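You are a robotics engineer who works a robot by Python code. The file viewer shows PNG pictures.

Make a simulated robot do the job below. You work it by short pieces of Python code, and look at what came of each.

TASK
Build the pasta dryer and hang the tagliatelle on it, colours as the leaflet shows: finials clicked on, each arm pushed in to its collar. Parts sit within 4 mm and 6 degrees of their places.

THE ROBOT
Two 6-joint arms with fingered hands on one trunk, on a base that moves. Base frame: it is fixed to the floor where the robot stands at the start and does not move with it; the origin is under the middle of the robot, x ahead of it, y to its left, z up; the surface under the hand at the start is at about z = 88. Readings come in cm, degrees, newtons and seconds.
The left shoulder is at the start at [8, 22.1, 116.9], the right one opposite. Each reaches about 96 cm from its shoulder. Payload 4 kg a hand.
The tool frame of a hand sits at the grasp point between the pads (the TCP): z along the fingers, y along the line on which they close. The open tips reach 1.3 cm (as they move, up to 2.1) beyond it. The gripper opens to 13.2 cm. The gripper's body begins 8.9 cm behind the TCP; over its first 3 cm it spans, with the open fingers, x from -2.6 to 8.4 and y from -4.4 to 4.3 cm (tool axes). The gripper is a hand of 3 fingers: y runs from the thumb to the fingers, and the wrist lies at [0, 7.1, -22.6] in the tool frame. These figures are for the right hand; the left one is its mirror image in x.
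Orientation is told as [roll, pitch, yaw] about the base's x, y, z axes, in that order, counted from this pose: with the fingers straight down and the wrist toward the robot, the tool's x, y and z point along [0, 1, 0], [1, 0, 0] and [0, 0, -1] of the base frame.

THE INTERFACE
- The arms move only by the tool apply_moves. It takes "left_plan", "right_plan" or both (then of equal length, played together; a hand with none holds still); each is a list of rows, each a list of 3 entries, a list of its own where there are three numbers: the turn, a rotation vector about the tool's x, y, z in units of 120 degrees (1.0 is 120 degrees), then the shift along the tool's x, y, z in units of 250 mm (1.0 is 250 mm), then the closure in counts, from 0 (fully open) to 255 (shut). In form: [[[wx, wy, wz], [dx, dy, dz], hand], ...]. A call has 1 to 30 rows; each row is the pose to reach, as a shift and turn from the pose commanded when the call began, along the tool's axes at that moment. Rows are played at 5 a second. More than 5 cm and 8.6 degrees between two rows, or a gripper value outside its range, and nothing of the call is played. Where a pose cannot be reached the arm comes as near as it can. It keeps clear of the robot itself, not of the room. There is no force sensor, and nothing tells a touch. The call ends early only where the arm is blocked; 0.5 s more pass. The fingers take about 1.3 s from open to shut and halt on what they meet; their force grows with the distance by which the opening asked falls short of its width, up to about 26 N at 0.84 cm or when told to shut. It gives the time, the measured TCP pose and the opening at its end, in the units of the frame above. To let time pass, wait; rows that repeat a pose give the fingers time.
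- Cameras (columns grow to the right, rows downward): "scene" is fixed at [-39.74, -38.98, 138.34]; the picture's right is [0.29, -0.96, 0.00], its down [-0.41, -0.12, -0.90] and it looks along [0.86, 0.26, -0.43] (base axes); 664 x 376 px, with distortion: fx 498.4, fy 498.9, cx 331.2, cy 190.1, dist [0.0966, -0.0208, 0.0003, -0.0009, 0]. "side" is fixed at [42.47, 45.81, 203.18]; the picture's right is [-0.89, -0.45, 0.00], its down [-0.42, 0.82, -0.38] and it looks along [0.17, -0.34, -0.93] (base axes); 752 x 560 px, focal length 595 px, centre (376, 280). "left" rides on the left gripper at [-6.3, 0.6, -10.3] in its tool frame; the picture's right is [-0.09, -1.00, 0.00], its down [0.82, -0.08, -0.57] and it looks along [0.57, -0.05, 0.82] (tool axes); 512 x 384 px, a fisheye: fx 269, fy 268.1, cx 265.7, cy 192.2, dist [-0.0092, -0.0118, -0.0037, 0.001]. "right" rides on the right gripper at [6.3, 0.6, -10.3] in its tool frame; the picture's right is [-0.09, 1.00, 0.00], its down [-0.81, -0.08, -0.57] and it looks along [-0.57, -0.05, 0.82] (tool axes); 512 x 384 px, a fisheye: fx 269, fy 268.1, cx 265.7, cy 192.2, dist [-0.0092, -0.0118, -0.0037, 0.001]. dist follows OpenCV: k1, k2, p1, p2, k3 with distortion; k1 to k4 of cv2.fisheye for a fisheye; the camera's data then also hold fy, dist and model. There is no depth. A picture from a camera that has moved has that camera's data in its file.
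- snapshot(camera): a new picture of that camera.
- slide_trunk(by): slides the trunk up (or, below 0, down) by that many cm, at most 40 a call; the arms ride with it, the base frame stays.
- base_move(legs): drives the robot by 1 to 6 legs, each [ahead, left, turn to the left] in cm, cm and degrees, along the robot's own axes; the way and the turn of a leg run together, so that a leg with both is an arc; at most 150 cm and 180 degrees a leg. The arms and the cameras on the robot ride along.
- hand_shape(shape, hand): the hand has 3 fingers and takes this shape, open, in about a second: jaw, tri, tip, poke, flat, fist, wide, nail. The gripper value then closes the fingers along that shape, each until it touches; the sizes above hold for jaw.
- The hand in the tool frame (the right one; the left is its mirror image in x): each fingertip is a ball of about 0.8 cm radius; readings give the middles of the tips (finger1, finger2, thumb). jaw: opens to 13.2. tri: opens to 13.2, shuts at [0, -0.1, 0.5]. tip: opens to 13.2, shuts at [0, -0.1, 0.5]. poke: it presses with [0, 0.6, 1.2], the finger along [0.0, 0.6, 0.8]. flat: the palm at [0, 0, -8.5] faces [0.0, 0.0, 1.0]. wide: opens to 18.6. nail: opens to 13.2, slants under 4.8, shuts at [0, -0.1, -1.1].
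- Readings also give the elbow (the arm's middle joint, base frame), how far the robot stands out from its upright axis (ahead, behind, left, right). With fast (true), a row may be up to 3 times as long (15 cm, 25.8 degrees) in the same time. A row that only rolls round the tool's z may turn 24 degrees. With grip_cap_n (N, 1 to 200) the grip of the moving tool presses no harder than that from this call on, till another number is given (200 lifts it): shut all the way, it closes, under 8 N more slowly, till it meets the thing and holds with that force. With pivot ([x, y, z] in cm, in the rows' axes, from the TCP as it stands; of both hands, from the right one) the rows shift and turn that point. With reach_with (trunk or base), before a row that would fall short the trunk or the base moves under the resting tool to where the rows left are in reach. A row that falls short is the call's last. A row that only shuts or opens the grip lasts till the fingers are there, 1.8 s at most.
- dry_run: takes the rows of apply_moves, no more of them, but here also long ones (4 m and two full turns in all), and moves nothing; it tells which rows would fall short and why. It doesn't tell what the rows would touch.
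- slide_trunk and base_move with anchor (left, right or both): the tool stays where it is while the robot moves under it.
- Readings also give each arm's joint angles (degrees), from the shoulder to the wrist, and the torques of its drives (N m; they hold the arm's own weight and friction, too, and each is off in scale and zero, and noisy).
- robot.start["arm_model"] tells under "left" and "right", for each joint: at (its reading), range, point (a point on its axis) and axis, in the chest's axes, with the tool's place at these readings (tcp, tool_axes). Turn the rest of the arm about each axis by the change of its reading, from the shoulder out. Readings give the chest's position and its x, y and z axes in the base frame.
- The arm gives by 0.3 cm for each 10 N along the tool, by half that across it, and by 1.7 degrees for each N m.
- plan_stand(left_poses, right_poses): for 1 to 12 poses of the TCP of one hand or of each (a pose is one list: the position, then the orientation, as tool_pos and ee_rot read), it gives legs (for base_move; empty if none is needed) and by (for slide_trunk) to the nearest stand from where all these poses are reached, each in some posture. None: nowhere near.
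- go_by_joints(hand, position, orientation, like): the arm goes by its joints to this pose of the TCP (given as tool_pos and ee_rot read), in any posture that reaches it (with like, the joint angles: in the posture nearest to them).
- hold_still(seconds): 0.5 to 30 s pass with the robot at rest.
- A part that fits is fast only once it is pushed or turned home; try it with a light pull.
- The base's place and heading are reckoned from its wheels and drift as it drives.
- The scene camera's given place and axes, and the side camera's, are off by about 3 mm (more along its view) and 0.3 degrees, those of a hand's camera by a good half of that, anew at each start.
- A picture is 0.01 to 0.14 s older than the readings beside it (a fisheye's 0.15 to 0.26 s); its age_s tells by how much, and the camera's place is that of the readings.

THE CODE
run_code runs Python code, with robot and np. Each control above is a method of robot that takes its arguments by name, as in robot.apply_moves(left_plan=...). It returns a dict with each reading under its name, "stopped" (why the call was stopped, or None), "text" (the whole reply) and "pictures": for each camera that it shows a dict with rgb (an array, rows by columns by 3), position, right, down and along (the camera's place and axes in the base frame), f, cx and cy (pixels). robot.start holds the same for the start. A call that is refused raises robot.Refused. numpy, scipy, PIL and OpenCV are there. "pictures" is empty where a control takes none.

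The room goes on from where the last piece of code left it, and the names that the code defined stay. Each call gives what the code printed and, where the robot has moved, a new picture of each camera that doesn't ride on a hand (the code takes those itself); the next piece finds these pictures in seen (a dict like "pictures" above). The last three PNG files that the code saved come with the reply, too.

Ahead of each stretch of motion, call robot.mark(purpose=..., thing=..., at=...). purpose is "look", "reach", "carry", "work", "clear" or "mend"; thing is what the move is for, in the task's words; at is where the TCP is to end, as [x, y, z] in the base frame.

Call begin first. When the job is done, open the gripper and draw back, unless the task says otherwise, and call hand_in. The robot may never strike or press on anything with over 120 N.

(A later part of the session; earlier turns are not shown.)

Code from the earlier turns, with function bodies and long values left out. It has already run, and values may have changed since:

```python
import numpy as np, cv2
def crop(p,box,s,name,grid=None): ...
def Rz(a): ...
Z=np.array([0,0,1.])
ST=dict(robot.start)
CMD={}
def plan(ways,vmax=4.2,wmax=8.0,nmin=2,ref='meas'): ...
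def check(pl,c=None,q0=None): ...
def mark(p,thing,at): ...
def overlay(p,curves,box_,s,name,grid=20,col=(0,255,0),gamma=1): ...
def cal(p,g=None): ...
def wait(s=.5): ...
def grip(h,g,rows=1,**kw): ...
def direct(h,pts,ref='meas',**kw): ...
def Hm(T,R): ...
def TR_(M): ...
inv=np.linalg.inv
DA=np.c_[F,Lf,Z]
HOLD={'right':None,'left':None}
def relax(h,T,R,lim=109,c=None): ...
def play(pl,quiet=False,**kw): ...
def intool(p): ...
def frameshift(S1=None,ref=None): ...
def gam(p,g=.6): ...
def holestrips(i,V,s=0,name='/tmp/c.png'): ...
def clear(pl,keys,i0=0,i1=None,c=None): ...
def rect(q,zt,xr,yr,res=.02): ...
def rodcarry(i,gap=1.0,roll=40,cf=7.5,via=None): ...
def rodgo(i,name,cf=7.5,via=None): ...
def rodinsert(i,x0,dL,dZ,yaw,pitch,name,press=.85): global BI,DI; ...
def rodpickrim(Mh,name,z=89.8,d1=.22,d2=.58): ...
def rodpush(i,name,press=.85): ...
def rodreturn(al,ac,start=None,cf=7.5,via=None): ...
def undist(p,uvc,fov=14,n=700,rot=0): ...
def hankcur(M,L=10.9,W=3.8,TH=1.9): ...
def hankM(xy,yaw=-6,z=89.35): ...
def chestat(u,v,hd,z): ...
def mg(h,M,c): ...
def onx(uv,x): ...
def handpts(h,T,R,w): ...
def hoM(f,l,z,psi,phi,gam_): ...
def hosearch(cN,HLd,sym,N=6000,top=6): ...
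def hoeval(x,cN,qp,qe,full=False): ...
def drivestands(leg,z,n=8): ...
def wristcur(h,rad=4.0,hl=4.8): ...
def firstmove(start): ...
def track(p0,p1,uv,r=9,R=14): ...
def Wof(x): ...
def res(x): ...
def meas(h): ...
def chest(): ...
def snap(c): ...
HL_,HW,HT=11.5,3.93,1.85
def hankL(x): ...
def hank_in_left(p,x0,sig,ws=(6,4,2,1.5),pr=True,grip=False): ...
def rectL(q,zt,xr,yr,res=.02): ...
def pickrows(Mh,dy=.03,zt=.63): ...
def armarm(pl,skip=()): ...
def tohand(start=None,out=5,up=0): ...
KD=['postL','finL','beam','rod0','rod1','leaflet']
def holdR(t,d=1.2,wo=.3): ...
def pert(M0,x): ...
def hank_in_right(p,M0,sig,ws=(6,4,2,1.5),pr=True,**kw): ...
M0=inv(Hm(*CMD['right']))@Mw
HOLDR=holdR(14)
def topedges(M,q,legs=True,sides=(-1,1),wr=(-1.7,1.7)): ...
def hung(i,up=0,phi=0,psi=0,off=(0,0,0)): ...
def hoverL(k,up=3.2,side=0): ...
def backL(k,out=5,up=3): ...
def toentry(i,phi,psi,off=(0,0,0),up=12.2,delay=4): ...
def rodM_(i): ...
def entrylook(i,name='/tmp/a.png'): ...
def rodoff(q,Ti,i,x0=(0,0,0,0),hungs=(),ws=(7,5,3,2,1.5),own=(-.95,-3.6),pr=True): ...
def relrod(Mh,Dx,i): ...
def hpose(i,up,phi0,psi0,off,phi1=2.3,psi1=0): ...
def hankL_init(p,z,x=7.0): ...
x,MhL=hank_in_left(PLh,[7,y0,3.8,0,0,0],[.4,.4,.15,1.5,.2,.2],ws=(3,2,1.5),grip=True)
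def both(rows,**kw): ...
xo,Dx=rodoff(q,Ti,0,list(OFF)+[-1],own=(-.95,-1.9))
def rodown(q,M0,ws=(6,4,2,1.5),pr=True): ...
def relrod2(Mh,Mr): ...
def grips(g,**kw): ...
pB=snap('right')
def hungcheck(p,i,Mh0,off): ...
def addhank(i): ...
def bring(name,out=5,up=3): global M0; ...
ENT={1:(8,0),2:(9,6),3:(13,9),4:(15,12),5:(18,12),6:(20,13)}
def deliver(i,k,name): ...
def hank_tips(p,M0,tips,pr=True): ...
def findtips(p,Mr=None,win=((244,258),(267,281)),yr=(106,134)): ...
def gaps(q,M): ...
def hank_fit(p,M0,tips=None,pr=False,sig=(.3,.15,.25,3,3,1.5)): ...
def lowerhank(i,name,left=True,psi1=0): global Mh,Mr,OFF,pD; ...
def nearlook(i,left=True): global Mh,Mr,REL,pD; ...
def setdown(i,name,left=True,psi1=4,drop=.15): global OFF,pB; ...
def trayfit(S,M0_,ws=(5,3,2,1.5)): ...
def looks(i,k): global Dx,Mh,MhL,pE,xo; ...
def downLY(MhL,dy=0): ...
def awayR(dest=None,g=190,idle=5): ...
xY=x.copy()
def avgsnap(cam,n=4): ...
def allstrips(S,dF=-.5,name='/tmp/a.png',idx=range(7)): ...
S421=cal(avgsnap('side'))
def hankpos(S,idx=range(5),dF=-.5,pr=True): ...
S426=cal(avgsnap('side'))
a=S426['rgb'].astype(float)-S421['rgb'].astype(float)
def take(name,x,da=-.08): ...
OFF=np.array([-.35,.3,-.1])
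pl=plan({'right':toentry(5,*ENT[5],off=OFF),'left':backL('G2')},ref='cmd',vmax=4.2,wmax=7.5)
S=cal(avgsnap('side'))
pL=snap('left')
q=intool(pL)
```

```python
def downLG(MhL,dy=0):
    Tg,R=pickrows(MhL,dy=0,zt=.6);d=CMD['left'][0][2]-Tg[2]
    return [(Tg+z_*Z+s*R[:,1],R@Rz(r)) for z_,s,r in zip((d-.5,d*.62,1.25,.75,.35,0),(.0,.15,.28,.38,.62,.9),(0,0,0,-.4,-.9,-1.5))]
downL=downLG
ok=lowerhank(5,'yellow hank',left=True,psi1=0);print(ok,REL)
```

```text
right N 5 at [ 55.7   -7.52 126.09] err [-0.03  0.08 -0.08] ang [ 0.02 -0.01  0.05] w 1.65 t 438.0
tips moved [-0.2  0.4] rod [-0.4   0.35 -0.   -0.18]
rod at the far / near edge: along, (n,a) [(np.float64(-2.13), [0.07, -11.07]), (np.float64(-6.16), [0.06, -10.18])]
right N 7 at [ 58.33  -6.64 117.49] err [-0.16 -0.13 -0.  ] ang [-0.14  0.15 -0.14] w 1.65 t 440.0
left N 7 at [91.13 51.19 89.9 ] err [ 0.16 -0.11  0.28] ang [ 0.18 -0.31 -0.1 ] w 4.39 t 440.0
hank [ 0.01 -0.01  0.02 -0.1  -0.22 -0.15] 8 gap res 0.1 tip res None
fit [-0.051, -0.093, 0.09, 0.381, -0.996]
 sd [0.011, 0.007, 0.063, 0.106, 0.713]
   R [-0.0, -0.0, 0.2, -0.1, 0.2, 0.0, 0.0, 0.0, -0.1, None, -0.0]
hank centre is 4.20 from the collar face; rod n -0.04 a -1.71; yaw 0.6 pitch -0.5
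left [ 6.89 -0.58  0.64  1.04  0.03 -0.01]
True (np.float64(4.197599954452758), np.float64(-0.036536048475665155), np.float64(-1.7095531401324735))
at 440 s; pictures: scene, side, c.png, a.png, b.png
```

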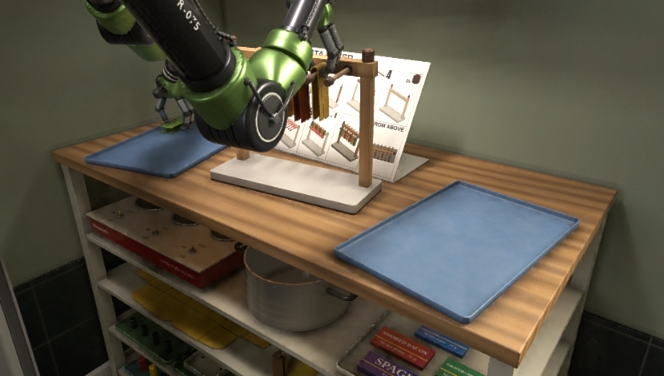

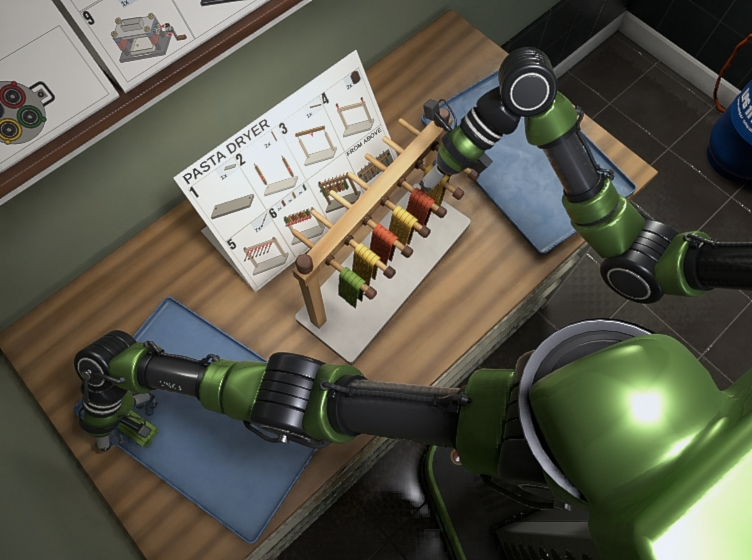

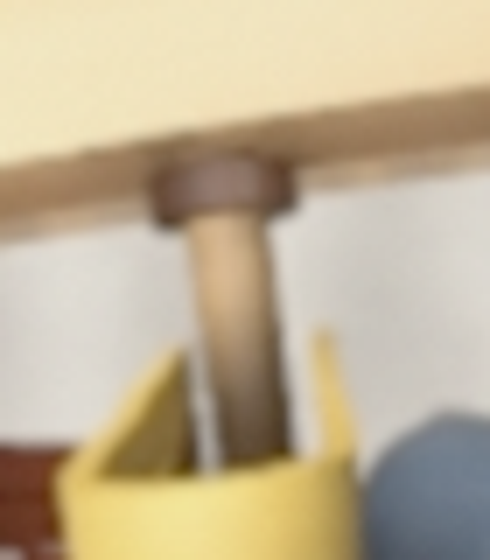

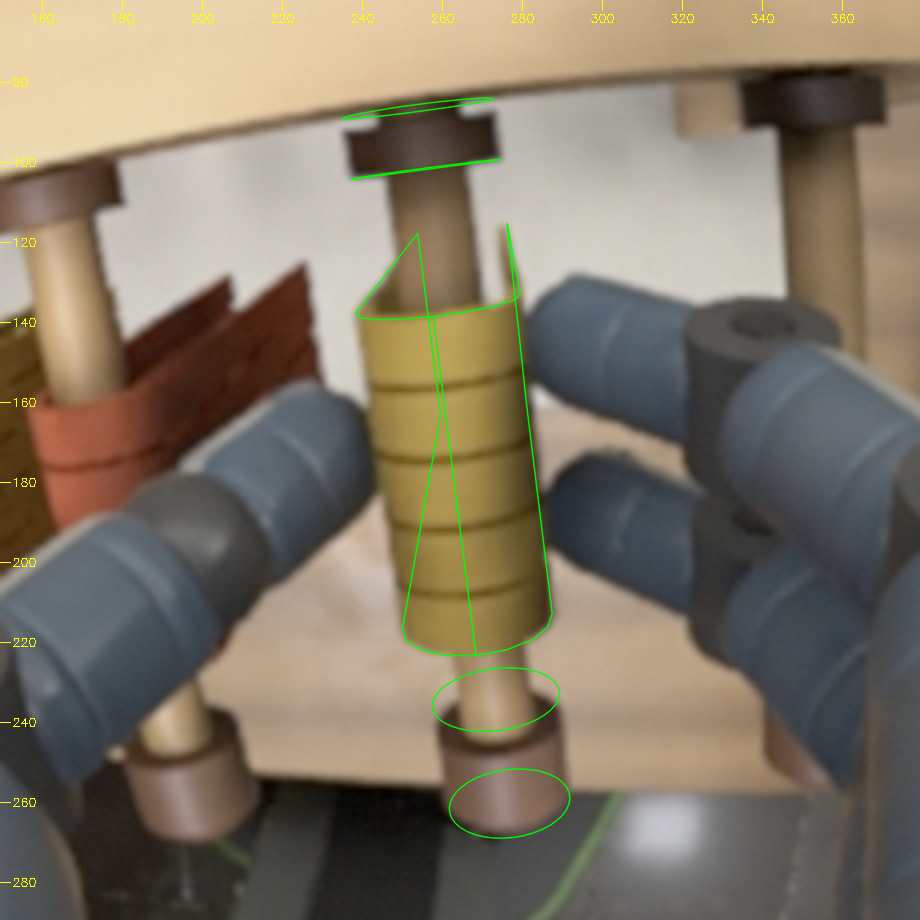

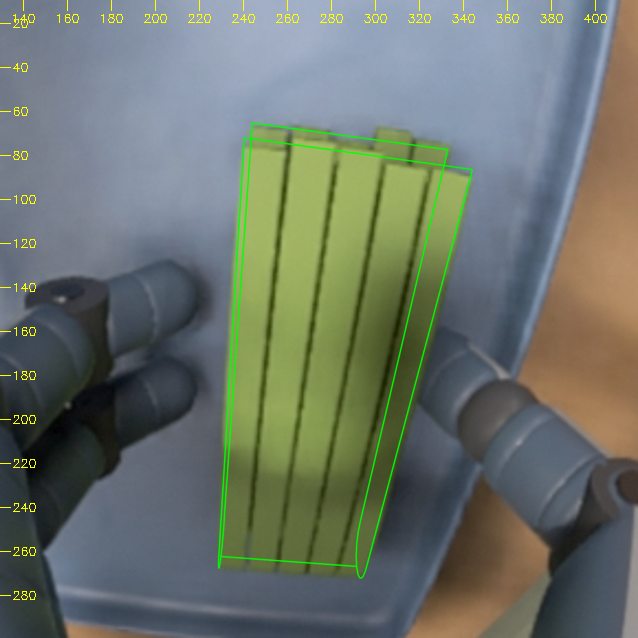

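```python
LEFTNAME='green hank'
pN5=pD;REL=(REL[0]+.08,)+tuple(REL[1:])
setdown(5,'yellow hank',left=True,psi1=3)
print(HOLD['left'].round(2),ST['left_width'],ST['clock'])
S=cal(avgsnap('side'));hankpos(S,range(4))
for out in(2,):
    pl=plan({'left':tohand(out=out,up=3),'right':awayR()},ref='cmd',vmax=4.2,wmax=7.5)
    print(clear({'left':pl['left']},KD,0),min(armarm(pl)));check(pl)
```

```text
uf 0.02 OFF [-0.29  0.28 -0.15]
right N 3 at [ 58.41  -6.52 116.58] err [-0.18  0.03 -0.03] ang [ 0.07  0.1  -0.23] w 1.65 t 441.0
right N 2 at [ 58.39  -6.55 116.55] err [-0.17  0.14 -0.05] ang [ 0.07  0.1  -0.23] w 2.26 t 442.4
left w 2.7 [[-1.19, 2.43, 0.59], [1.16, 2.29, 0.6], [-0.01, -2.38, 0.55]] [91.05 51.25 89.82]
hank [-0.01  0.13  0.24 -0.04  0.04 -1.43] 4 gap res 5.3 tip res None
hank centre is 4.08 from the collar face; rod n -0.41 a -0.85; yaw 1.6 pitch 2.8
 finial L [-0.75 -0.23] 0.93 finial R [-0.73 -0.34] 0.83
left [ 6.92 -0.32  0.57 -1.62  0.08  0.07]
[[-0.03  0.    1.    6.92]
 [-1.    0.   -0.03 -0.17]
 [ 0.   -1.    0.    0.6 ]
 [ 0.    0.    0.    1.  ]] 2.7 443.3
0 G collar 219 hank 474 872 knob 962 off centre 0.82 by knob 0.78
1 Y collar 229 hank 379 793 knob 975 off centre -0.16 by knob -0.14
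2 R collar 227 hank 387 784 knob 972 off centre -0.14 by knob -0.20
3 Y collar 225 hank 438 854 knob 970 off centre 0.48 by knob 0.52
(2.8, 'finL', 25, 60) 1.3
left N 25 margin 17 maxdq 8 min|q6| 66 qend [  55.    9.    0.  130.   72.  -91. -147.] {'table': (0.0, 0, 53), 'postL': (3.3, 25, 60), 'beam': (4.9, 25, 60), 'finL': (2.8, 25, 60), 'rod0': (5.3, 25, 56), 'pasta': (-2.1, 0, 53), 'hank0': (5.7, 25, 56)}
right N 25 margin 7 maxdq 3 min|q6| 98 qend [-45.  51.   0.  97.  50. -98. 134.] {'postR': (4.1, 0, 6), 'beam': (2.2, 0, 0), 'finR': (3.9, 0, 6), 'rod3': (3.9, 0, 35), 'rod4': (-0.1, 0, 5), 'rod5': (0.2, 1, 1), 'rod6': (-0.5, 1, 4), 'hank3': (4.1, 0, 35), 'hank4': (0.1, 0, 5), 'hank5': (0.2, 1, 1)}
 arm-arm 1.3 23
at 445 s; pictures: scene, side, a.png, b.png, _t.png
```

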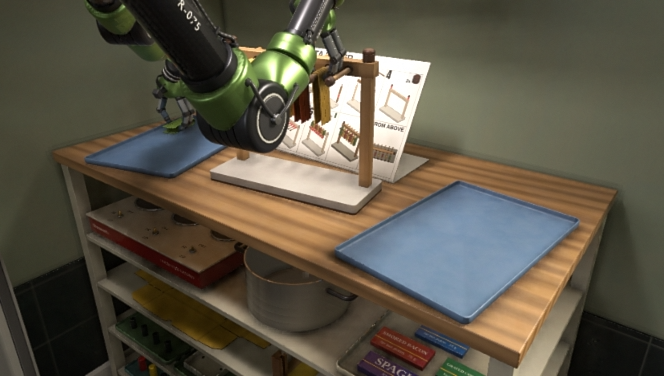

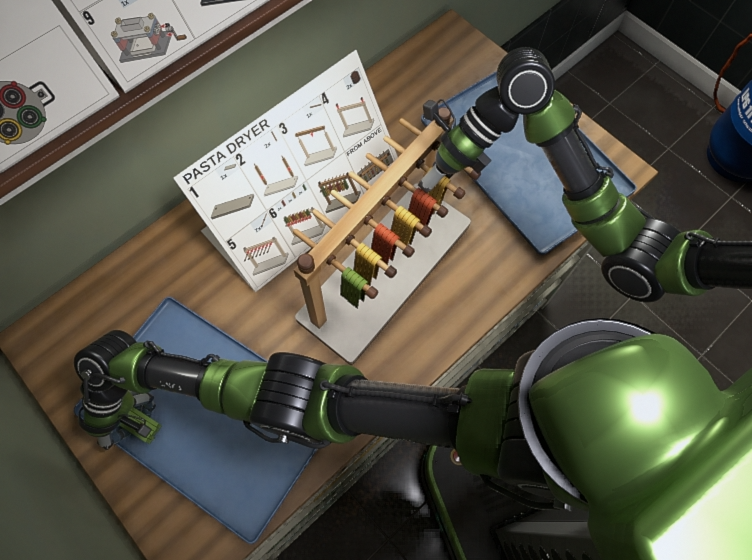

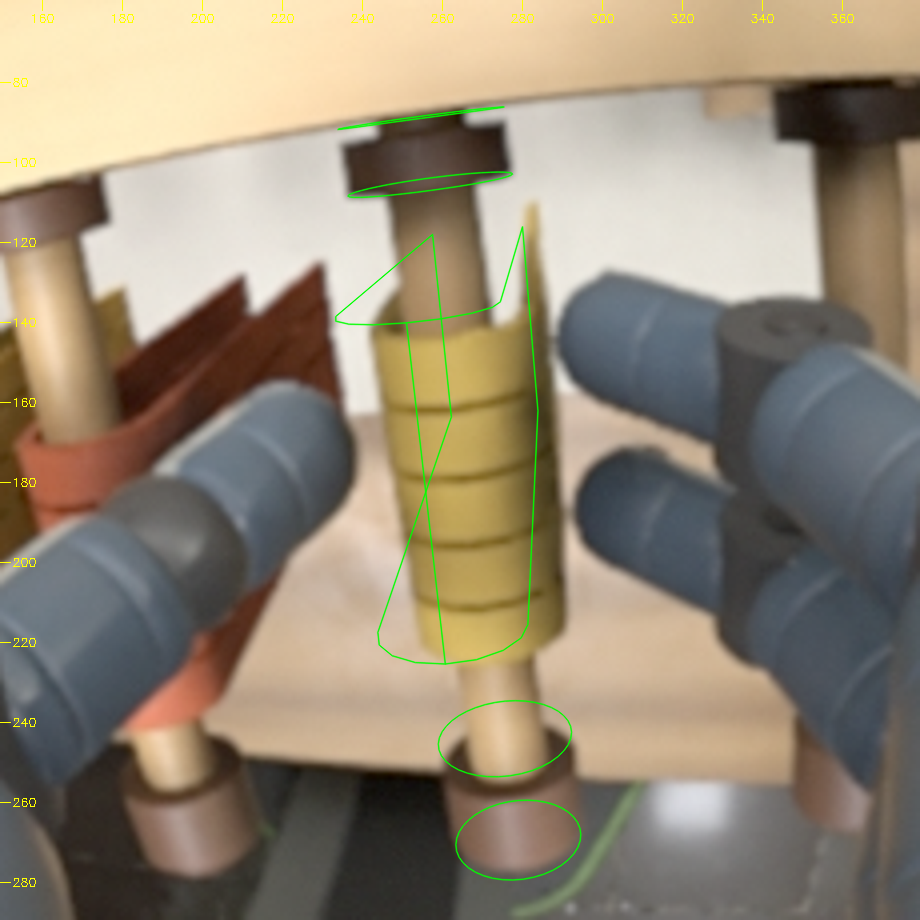

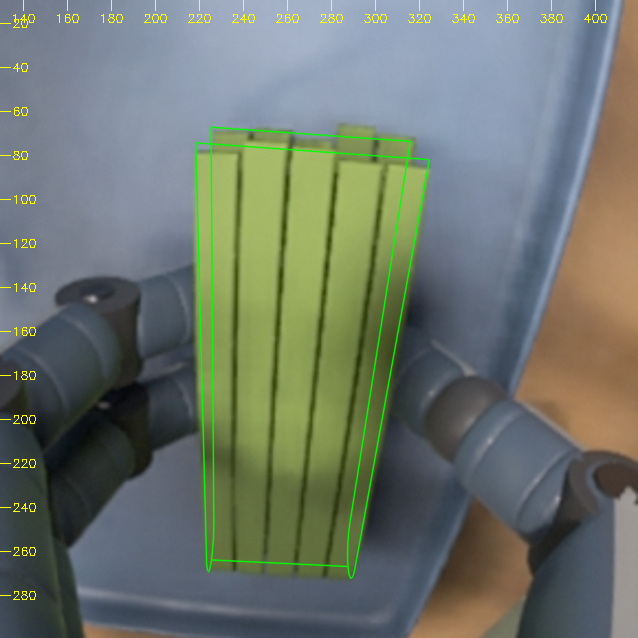

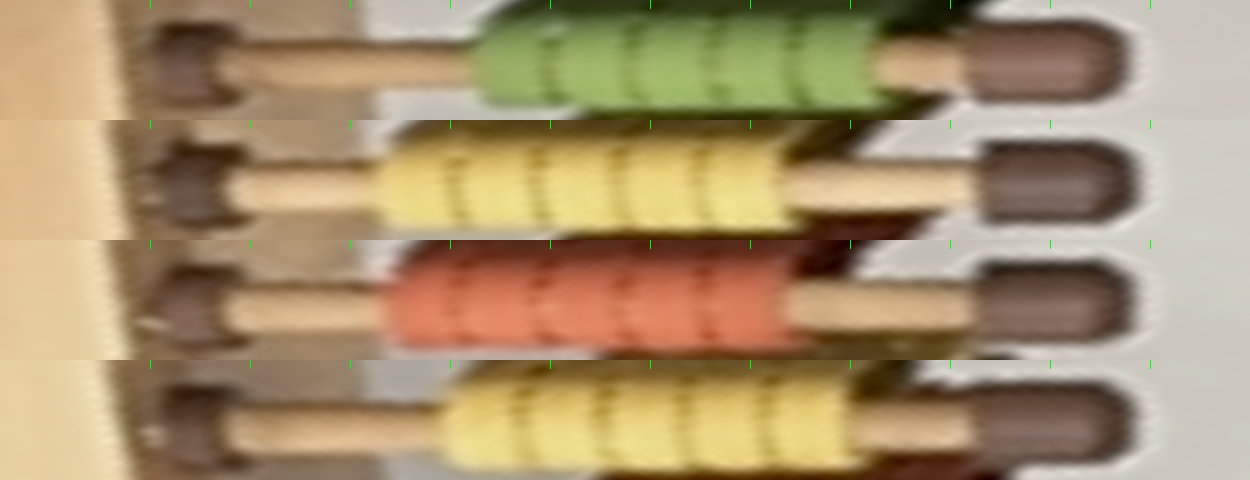

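```python
pB5=pB
x,MhR=bring('green hank',out=2,up=3);print(x.round(2));xY=x.copy();frameshift()
S=cal(avgsnap('side'));hankpos(S,range(6));print(ST['clock'])
```

```text
clear (2.8, 'finL', 25, 60) 1.3
left N 25 at [ 65.44  16.31 127.71] err [-0.11 -0.05  0.  ] ang [ 0.08  0.12 -0.34] w 2.98 t 450.3
right N 25 at [ 63.25  13.22 136.82] err [-0.05  0.18  0.07] ang [ 0.27 -0.12 -0.04] w 3.35 t 450.3
fit [0.016, -0.014, 0.371, -0.011, 0.239, 0.136]
 sd [0.045, 0.018, 0.117, 0.998, 1.014, 0.4]
   R [-0.2, 0.1, 0.3, -0.0, -0.0]
in left [ 6.79 -0.35  0.45 -1.7   1.36  0.88]
[ 0.02 -0.01  0.37 -0.01  0.24  0.14]
 finial L [-0.57 -0.06] 0.88 finial R [-0.06 -2.18] 0.45
0 G collar 260 hank 485 867 knob 952 off centre 0.70 by knob 0.83
1 Y collar 213 hank 358 774 knob 963 off centre -0.22 by knob -0.21
2 R collar 214 hank 373 772 knob 960 off centre -0.14 by knob -0.20
3 Y collar 216 hank 428 848 knob 960 off centre 0.50 by knob 0.56
4 R collar 210 hank 456 854 knob 954 off centre 0.73 by knob 0.68
5 Y collar 253 hank 372 799 knob 966 off centre -0.24 by knob 0.01
450.8
at 451 s; pictures: scene, side, a.png, _t.png
```

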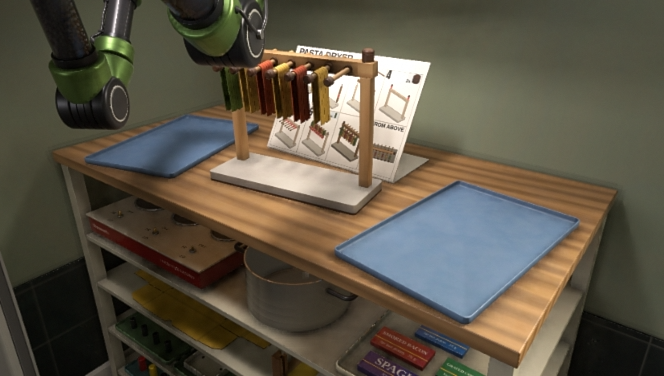

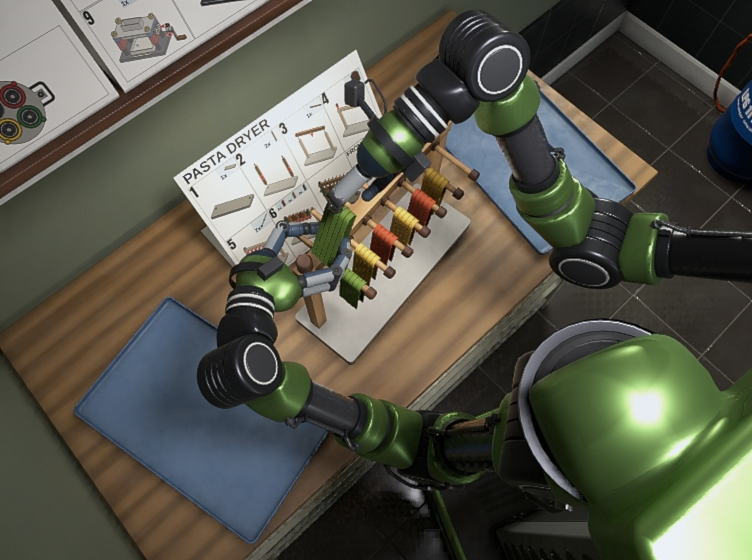

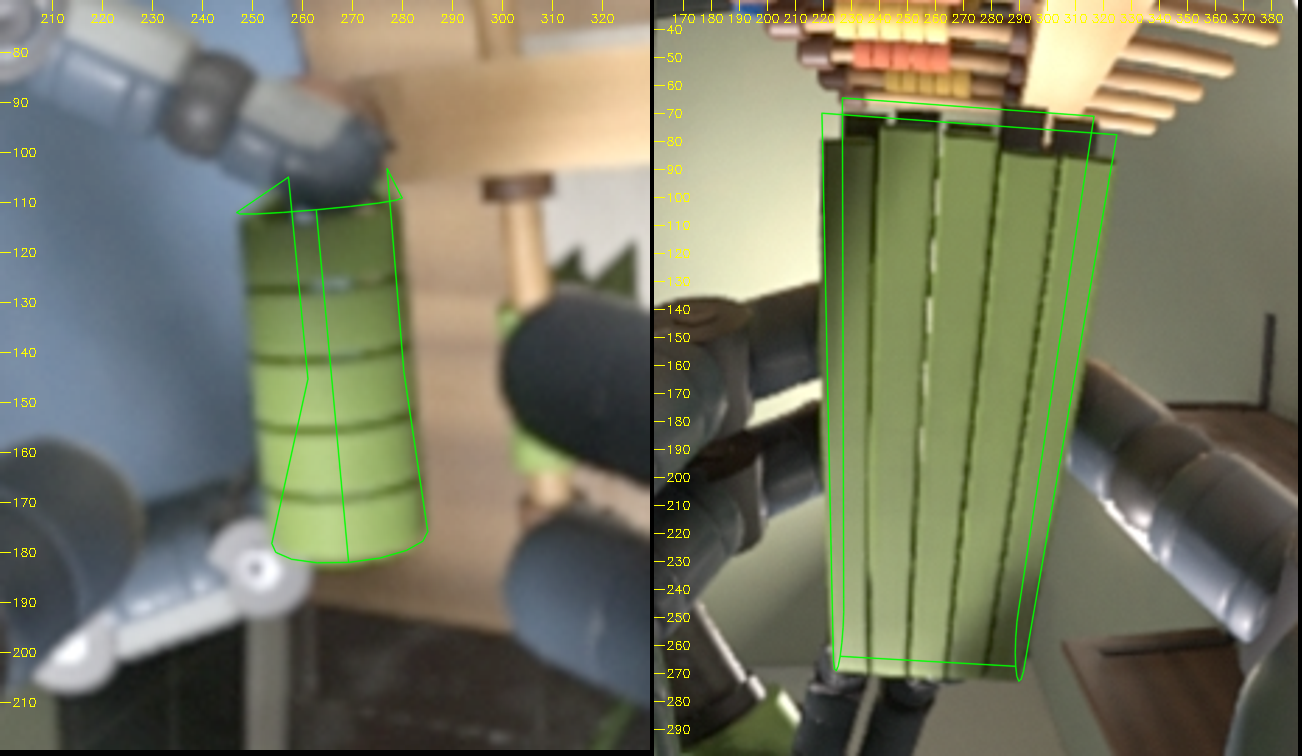

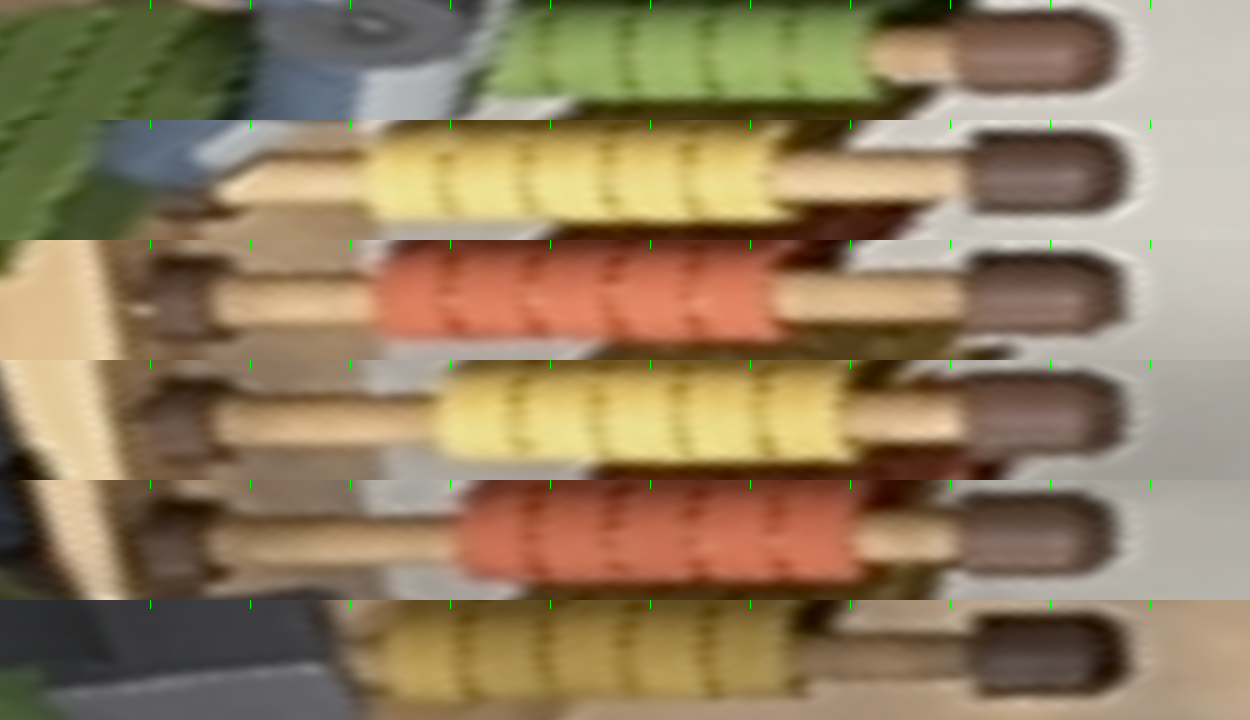

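```python
x=take('green hank',xY,da=.12)
OFF=np.array([-.4,.27,-.1])
print(CMD['left'],ST['left_joint angles'],ST['left_elbow'])
def PARK(d=(0,17,0),g=0):
    T,R=CMD['left'];B1=(T-5*R[:,2],R);T2=T-5*R[:,2]+DA@np.array(d,float)*.5;T3=T-5*R[:,2]+DA@np.array(d,float)
    return [B1+(None,1.3),(T2,relax('left',T2,R,104),120),(T3,relax('left',T3,R,104),g)]
for d in[(0,14,0),(0,16,-3),(-3,16,-3),(2,16,-4)]:
    pl=plan({'right':toentry(6,*ENT[6],off=OFF),'left':PARK(d)},ref='cmd',vmax=4.2,wmax=7.5);print(d,pl['left'][-1][0]);check(pl)
```

```text
right N 5 at [ 64.56  14.07 133.4 ] err [-0.04  0.13 -0.05] ang [ 0.21  0.09 -0.07] w 3.35 t 452.2
right w 1.61 [[1.13, 1.88, 0.53], [-1.22, 1.81, 0.46], [0.02, -1.67, 0.45]] [ 64.55  14.09 133.41]
left w 4.92 [[-1.17, 3.23, 0.41], [1.17, 3.15, 0.51], [-0.02, -3.23, 0.41]] [ 65.43  16.29 127.72]
hank [ 0.14 -0.01  0.02 -0.01 -0.01 -0.72] 8 gap res 1.5 tip res None
(array([ 65.55,  16.36, 127.71]), array([[-0.17, -0.96, -0.24],
       [-0.31,  0.28, -0.91],
       [ 0.94, -0.08, -0.34]])) [55.0, 8.4, 0.0, 130.4, 72.4, -91.0, -146.6] [38.53, 33.41, 111.88]
(0, 14, 0) [ 69.64  34.6  129.42]
right N 17 margin 5 maxdq 5 min|q6| 95 qend [ -16.   28.    0.  120.   62. -107.  110.] {'postL': (3.5, 0, 60), 'postR': (4.0, 17, 60), 'beam': (3.4, 17, 60), 'finL': (3.0, 6, 60), 'finR': (3.9, 17, 60), 'rod0': (5.3, 7, 56), 'rod1': (5.0, 9, 56), 'rod2': (4.6, 10, 56), 'rod3': (4.0, 11, 56), 'rod4': (3.5, 12, 56), 'rod5': (2.8, 13, 56), 'rod6': (-0.4, 17, 56), 'hank0': (5.6, 7, 56), 'hank1': (5.3, 9, 56), 'hank2': (4.9, 10, 56), 'hank3': (4.3, 11, 56), 'hank4': (3.8, 12, 56), 'hank5': (2.9, 17, 56)}
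left N 17 margin 11 maxdq 2 min|q6| 91 qend [  76.   24.    0.  109.   86. -104. -154.] {}
 arm-arm 0.5 0
(0, 16, -3) [ 70.05  36.56 126.42]
right N 17 margin 5 maxdq 5 min|q6| 95 qend [ -16.   28.    0.  120.   62. -107.  110.] {'postL': (3.5, 0, 60), 'postR': (4.0, 17, 60), 'beam': (3.4, 17, 60), 'finL': (3.0, 6, 60), 'finR': (3.9, 17, 60), 'rod0': (5.3, 7, 56), 'rod1': (5.0, 9, 56), 'rod2': (4.6, 10, 56), 'rod3': (4.0, 11, 56), 'rod4': (3.5, 12, 56), 'rod5': (2.8, 13, 56), 'rod6': (-0.4, 17, 56), 'hank0': (5.6, 7, 56), 'hank1': (5.3, 9, 56), 'hank2': (4.9, 10, 56), 'hank3': (4.3, 11, 56), 'hank4': (3.8, 12, 56), 'hank5': (2.9, 17, 56)}
left N 17 margin 11 maxdq 2 min|q6| 91 qend [  78.   23.    0.  105.   86. -104. -160.] {}
 arm-arm 0.5 0
(-3, 16, -3) [ 67.11  37.17 126.42]
right N 17 margin 5 maxdq 5 min|q6| 95 qend [ -16.   28.    0.  120.   62. -107.  110.] {'postL': (3.5, 0, 60), 'postR': (4.0, 17, 60), 'beam': (3.4, 17, 60), 'finL': (3.0, 6, 60), 'finR': (3.9, 17, 60), 'rod0': (5.3, 7, 56), 'rod1': (5.0, 9, 56), 'rod2': (4.6, 10, 56), 'rod3': (4.0, 11, 56), 'rod4': (3.5, 12, 56), 'rod5': (2.8, 13, 56), 'rod6': (-0.4, 17, 56), 'hank0': (5.6, 7, 56), 'hank1': (5.3, 9, 56), 'hank2': (4.9, 10, 56), 'hank3': (4.3, 11, 56), 'hank4': (3.8, 12, 56), 'hank5': (2.9, 17, 56)}
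left N 17 margin 11 maxdq 2 min|q6| 91 qend [  82.   19.    0.  110.   89. -104. -159.] {}
 arm-arm 0.5 0
(2, 16, -4) [ 72.01  36.14 125.42]
right N 17 margin 5 maxdq 5 min|q6| 95 qend [ -16.   28.    0.  120.   62. -107.  110.] {'postL': (3.5, 0, 60), 'postR': (4.0, 17, 60), 'beam': (3.4, 17, 60), 'finL': (3.0, 6, 60), 'finR': (3.9, 17, 60), 'rod0': (5.3, 7, 56), 'rod1': (5.0, 9, 56), 'rod2': (4.6, 10, 56), 'rod3': (4.0, 11, 56), 'rod4': (3.5, 12, 56), 'rod5': (2.8, 13, 56), 'rod6': (-0.4, 17, 56), 'hank0': (5.6, 7, 56), 'hank1': (5.3, 9, 56), 'hank2': (4.9, 10, 56), 'hank3': (4.3, 11, 56), 'hank4': (3.8, 12, 56), 'hank5': (2.9, 17, 56)}
left N 17 margin 9 maxdq 3 min|q6| 91 qend [  76.   24.    0.  101.   84. -104. -163.] {}
 arm-arm 0.4 1
at 455 s; pictures: scene, side, c.png
```

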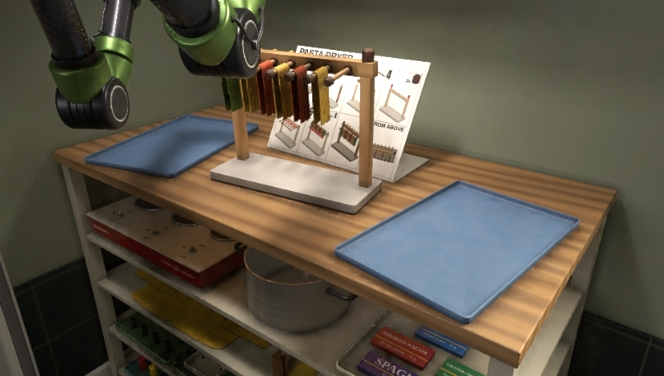

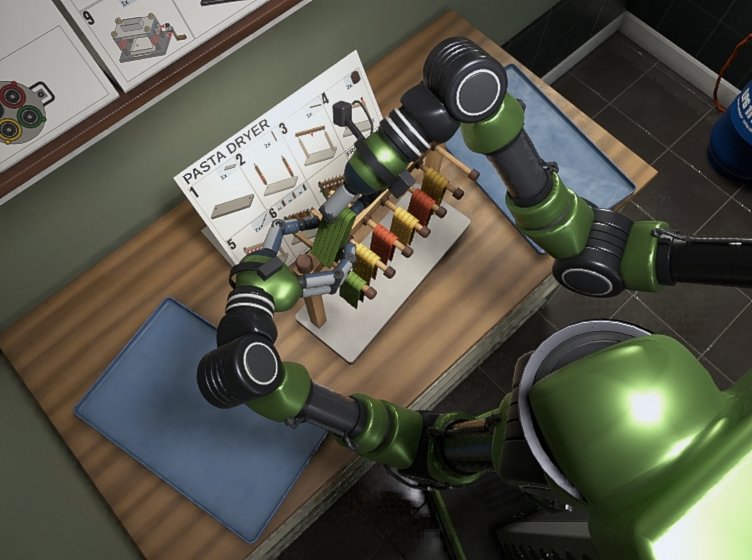

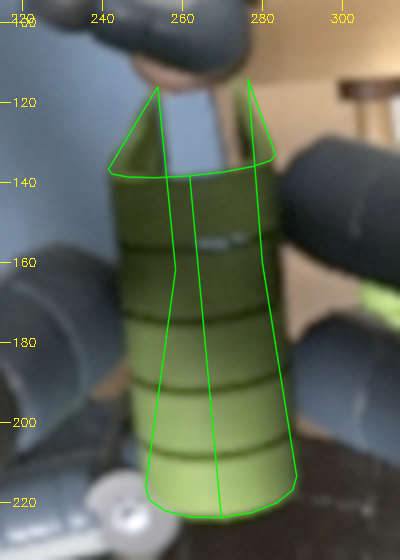

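```python
pl=plan({'right':toentry(6,*ENT[6],off=OFF),'left':PARK((0,13,0))},ref='cmd',vmax=3.4,wmax=7);check(pl)
mark('carry','green hank',pl['right'][-1][0]);play(pl);wait()
o=looks(6,None);frameshift()
S=cal(avgsnap('side'));hankpos(S,range(6))
pH=snap('left');crop(gam(intool(pH),.8),(170,30,400,230),5,'/tmp/b.png')
```

```text
right N 17 margin 5 maxdq 5 min|q6| 95 qend [ -16.   28.    0.  120.   62. -107.  110.] {'postL': (3.5, 0, 60), 'postR': (4.0, 17, 60), 'beam': (3.4, 17, 60), 'finL': (3.0, 5, 60), 'finR': (3.9, 17, 60), 'rod0': (5.2, 7, 56), 'rod1': (4.8, 8, 56), 'rod2': (4.4, 9, 56), 'rod3': (4.1, 10, 56), 'rod4': (3.7, 11, 56), 'rod5': (2.9, 17, 56), 'rod6': (-0.4, 17, 56), 'hank0': (5.5, 7, 56), 'hank1': (5.2, 8, 56), 'hank2': (4.8, 9, 56), 'hank3': (4.4, 10, 56), 'hank4': (4.0, 11, 56), 'hank5': (2.9, 17, 56)}
left N 17 margin 11 maxdq 2 min|q6| 91 qend [  75.   23.    0.  111.   86. -104. -154.] {}
 arm-arm 0.5 0
right N 17 at [ 52.83 -12.63 127.81] err [-0.12 -0.07  0.07] ang [-0.13  0.07 -0.16] w 1.61 t 458.4
left N 17 at [ 69.4   33.33 129.55] err [-0.03 -0.29  0.13] ang [ 0.08  0.12 -0.34] w 13.21 t 458.4
fit [-0.478, 0.232, -0.041, 1.224]
 sd [0.043, 0.032, 0.098, 0.407]
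   R [0.2, 0.4, -0.5, 0.2, 0.1, 0.0, -0.2, -0.1]
tips [[252.3, 118.4], [274.1, 116.6]]
hank [-0.02  0.01 -0.12  0.76  0.52  0.81] 8 gap res 0.3 tip res [ 0.  -0.1]
rod at the far / near edge: along, (n,a) [(np.float64(-2.25), [-0.18, -13.32]), (np.float64(-6.37), [-0.23, -12.07])]
 finial L [-0.59 -0.04] 0.96 finial R [-0.65 -0.  ] 0.93
0 G collar 208 hank 468 866 knob 952 off centre 0.87 by knob 0.82
1 Y collar 217 hank 359 774 knob 963 off centre -0.23 by knob -0.21
2 R collar 214 hank 372 773 knob 960 off centre -0.14 by knob -0.19
3 Y collar 216 hank 428 849 knob 960 off centre 0.51 by knob 0.57
4 R collar 210 hank 457 856 knob 954 off centre 0.74 by knob 0.70
5 Y collar 222 hank 375 794 knob 966 off centre -0.10 by knob -0.04
at 459 s; pictures: scene, side, a.png, _t.png, b.png
```

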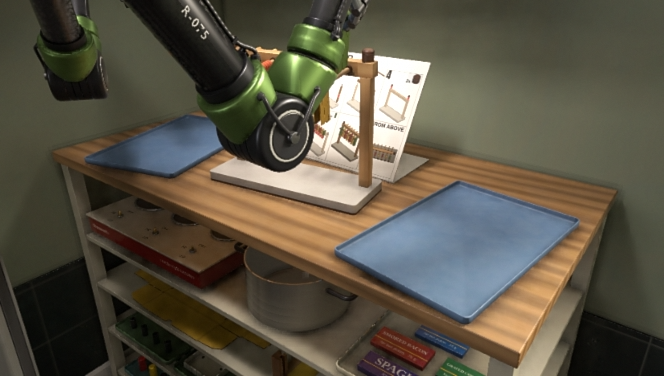

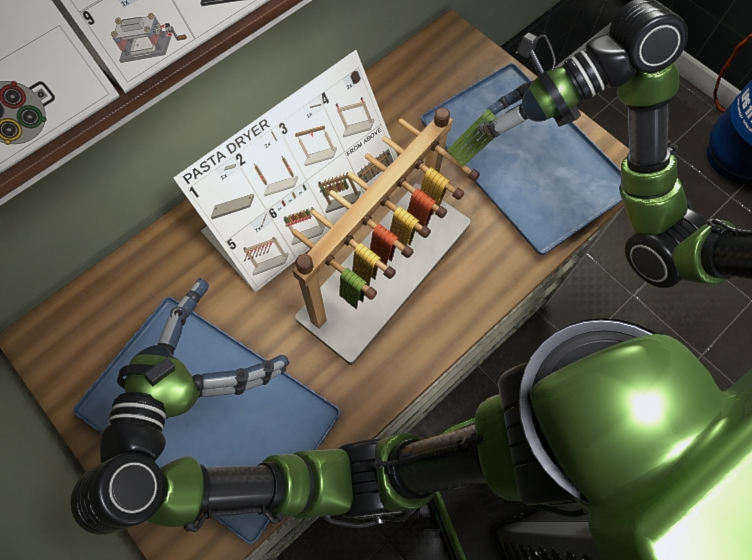

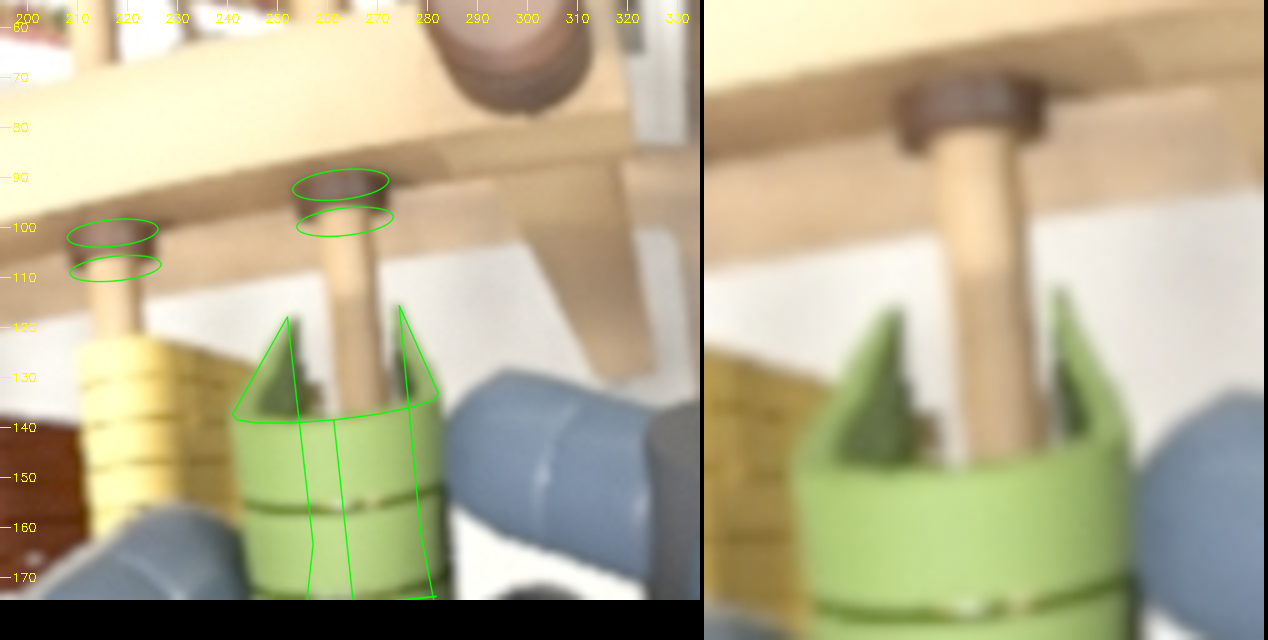

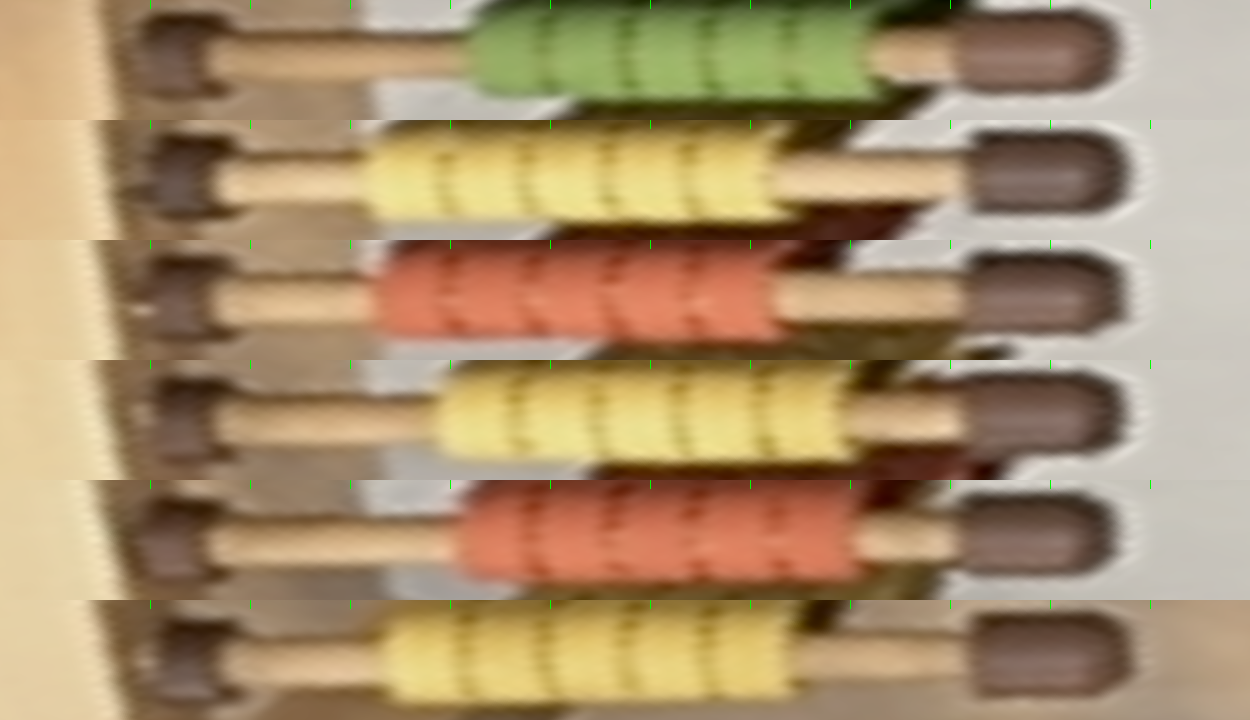

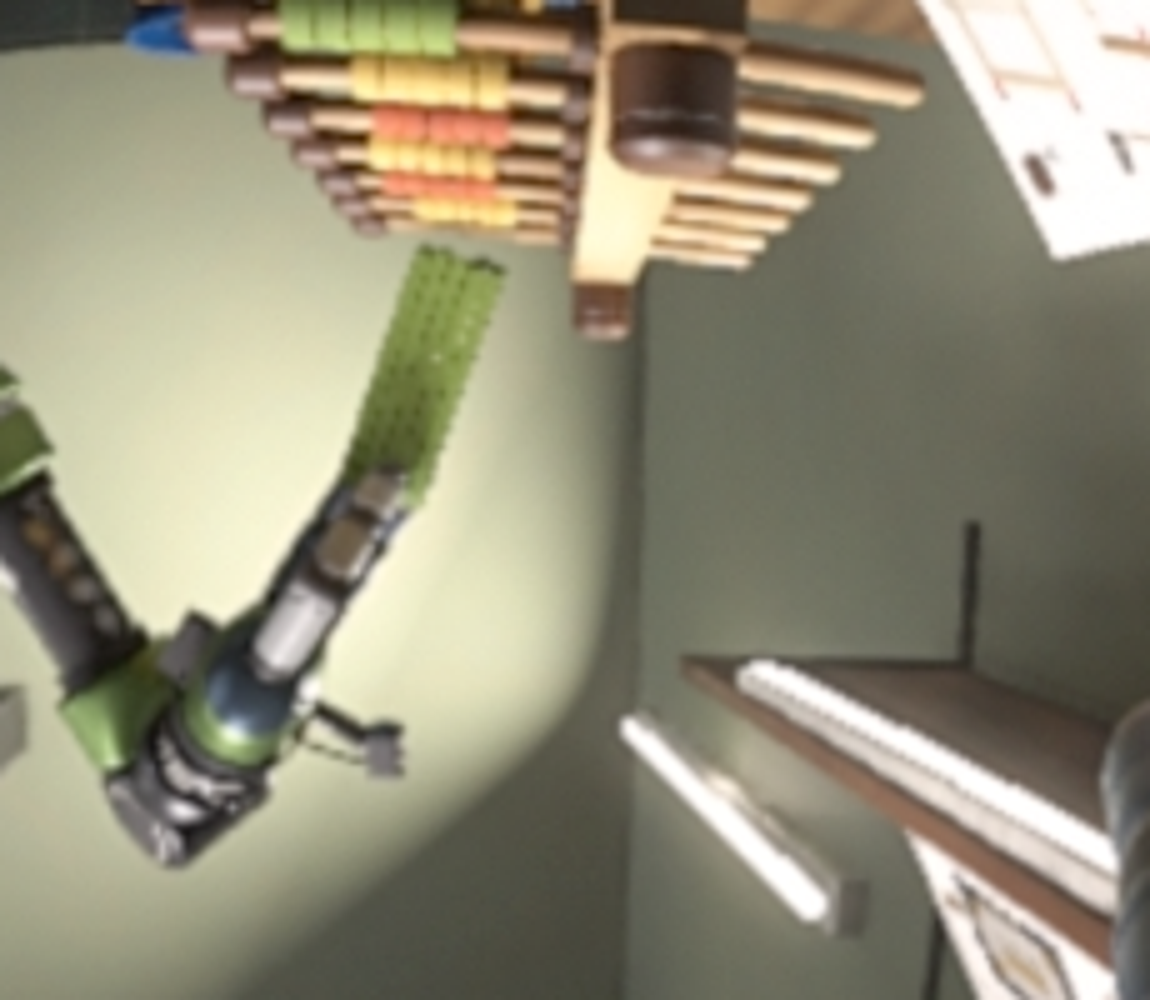

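```python
xo[1]-=.03
ok=lowerhank(6,'green hank',left=False,psi1=4);print(ok,REL)
```

```text
right N 5 at [ 54.34 -12.23 126.01] err [-0.09 -0.02  0.06] ang [ 0.08 -0.21 -0.14] w 1.61 t 460.3
tips moved [0.  0.9] rod [-0.39  0.19 -0.24  1.39]
rod at the far / near edge: along, (n,a) [(np.float64(-2.14), [0.01, -11.24]), (np.float64(-6.2), [-0.12, -10.22])]
right N 7 at [ 57.41 -10.99 117.39] err [-0.07  0.06 -0.1 ] ang [-0.05  0.08  0.17] w 1.61 t 462.3
hank [ 0.   -0.   -0.   -0.09 -0.25 -0.13] 8 gap res 0.3 tip res None
fit [-0.06, -0.047, 0.029, 0.299, -1.165]
 sd [0.012, 0.009, 0.066, 0.122, 0.759]
   R [-0.1, 0.1, 0.2, -0.1, -0.7, 0.2, -0.0, 0.1, -0.2, None, 0.1]
hank centre is 4.19 from the collar face; rod n -0.00 a -1.75; yaw 0.7 pitch -0.5
True (np.float64(4.194606730560526), np.float64(-0.002619094501158853), np.float64(-1.7541868456573668))
at 462 s; pictures: scene, side, c.png, a.png
```

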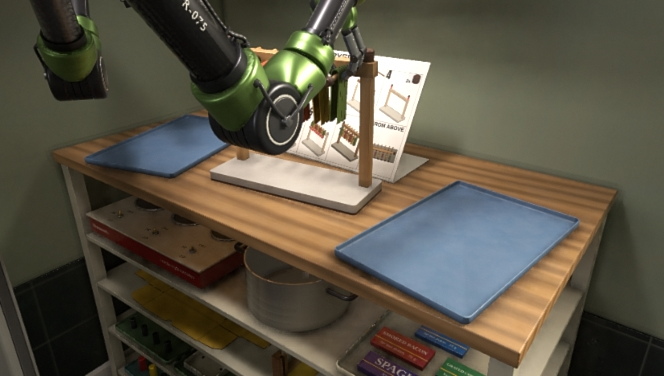

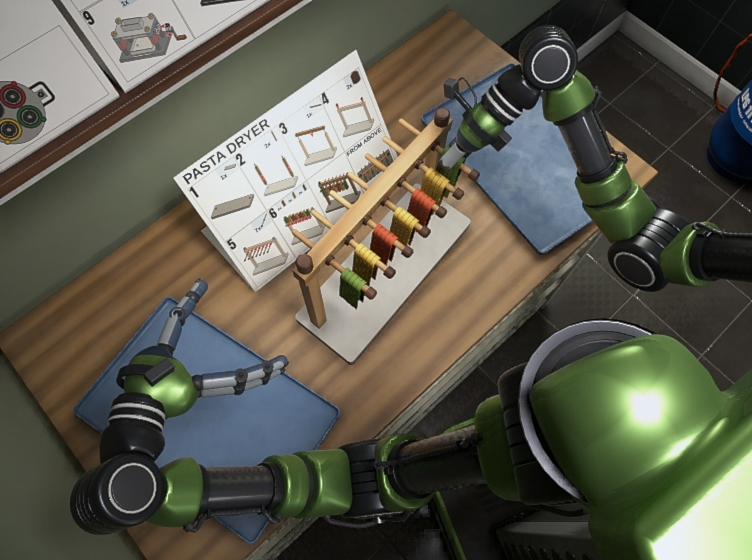

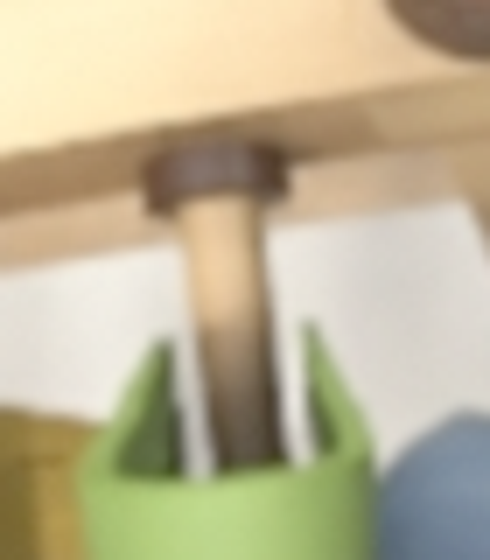

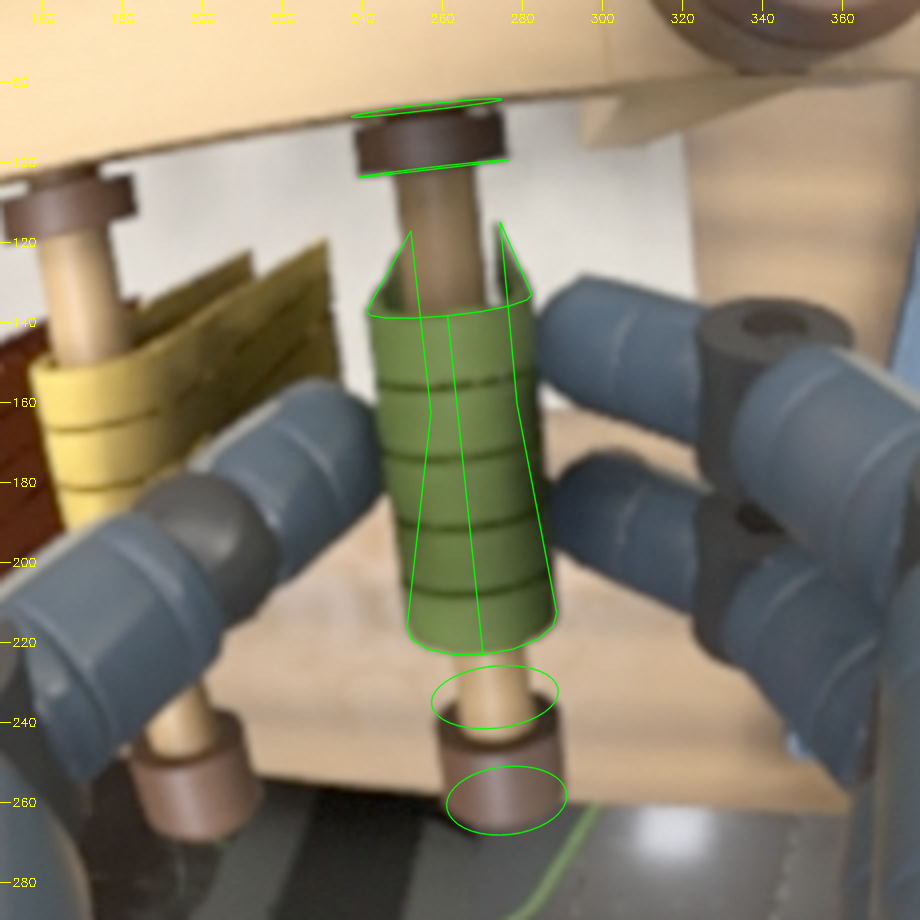

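```python
pN6=pD;REL=(REL[0]+.08,)+tuple(REL[1:]);PSI0=4
setdown(6,'green hank',left=False,psi1=3,drop=.08)
print(ST['clock'])
S=cal(avgsnap('side'));hankpos(S,range(6))
pB6=pB
```

```text
uf -0.09 OFF [-0.34  0.19 -0.15]
right N 3 at [ 57.54 -10.9  116.57] err [-0.07  0.1   0.07] ang [ 0.2  -0.06 -0.07] w 1.61 t 463.0
right N 2 at [ 57.51 -11.05 116.39] err [-0.07  0.09 -0.11] ang [ 0.2  -0.06 -0.07] w 2.3 t 464.4
hank [ 0.05 -0.05  0.23  0.11 -5.56 -0.17] 8 gap res 0.2 tip res None
hank centre is 4.09 from the collar face; rod n 0.02 a -0.84; yaw 0.4 pitch -2.7
 finial L [-0.61 -0.03] 0.95 finial R [-0.65 -0.03] 0.9
465.4
0 G collar 211 hank 473 870 knob 953 off centre 0.90 by knob 0.85
1 Y collar 217 hank 364 775 knob 965 off centre -0.21 by knob -0.22
2 R collar 216 hank 375 774 knob 961 off centre -0.14 by knob -0.19
3 Y collar 217 hank 433 854 knob 961 off centre 0.55 by knob 0.61
4 R collar 211 hank 462 862 knob 954 off centre 0.80 by knob 0.76
5 Y collar 223 hank 392 800 knob 968 off centre 0.01 by knob 0.00
at 465 s; pictures: scene, side, a.png, _t.png
```

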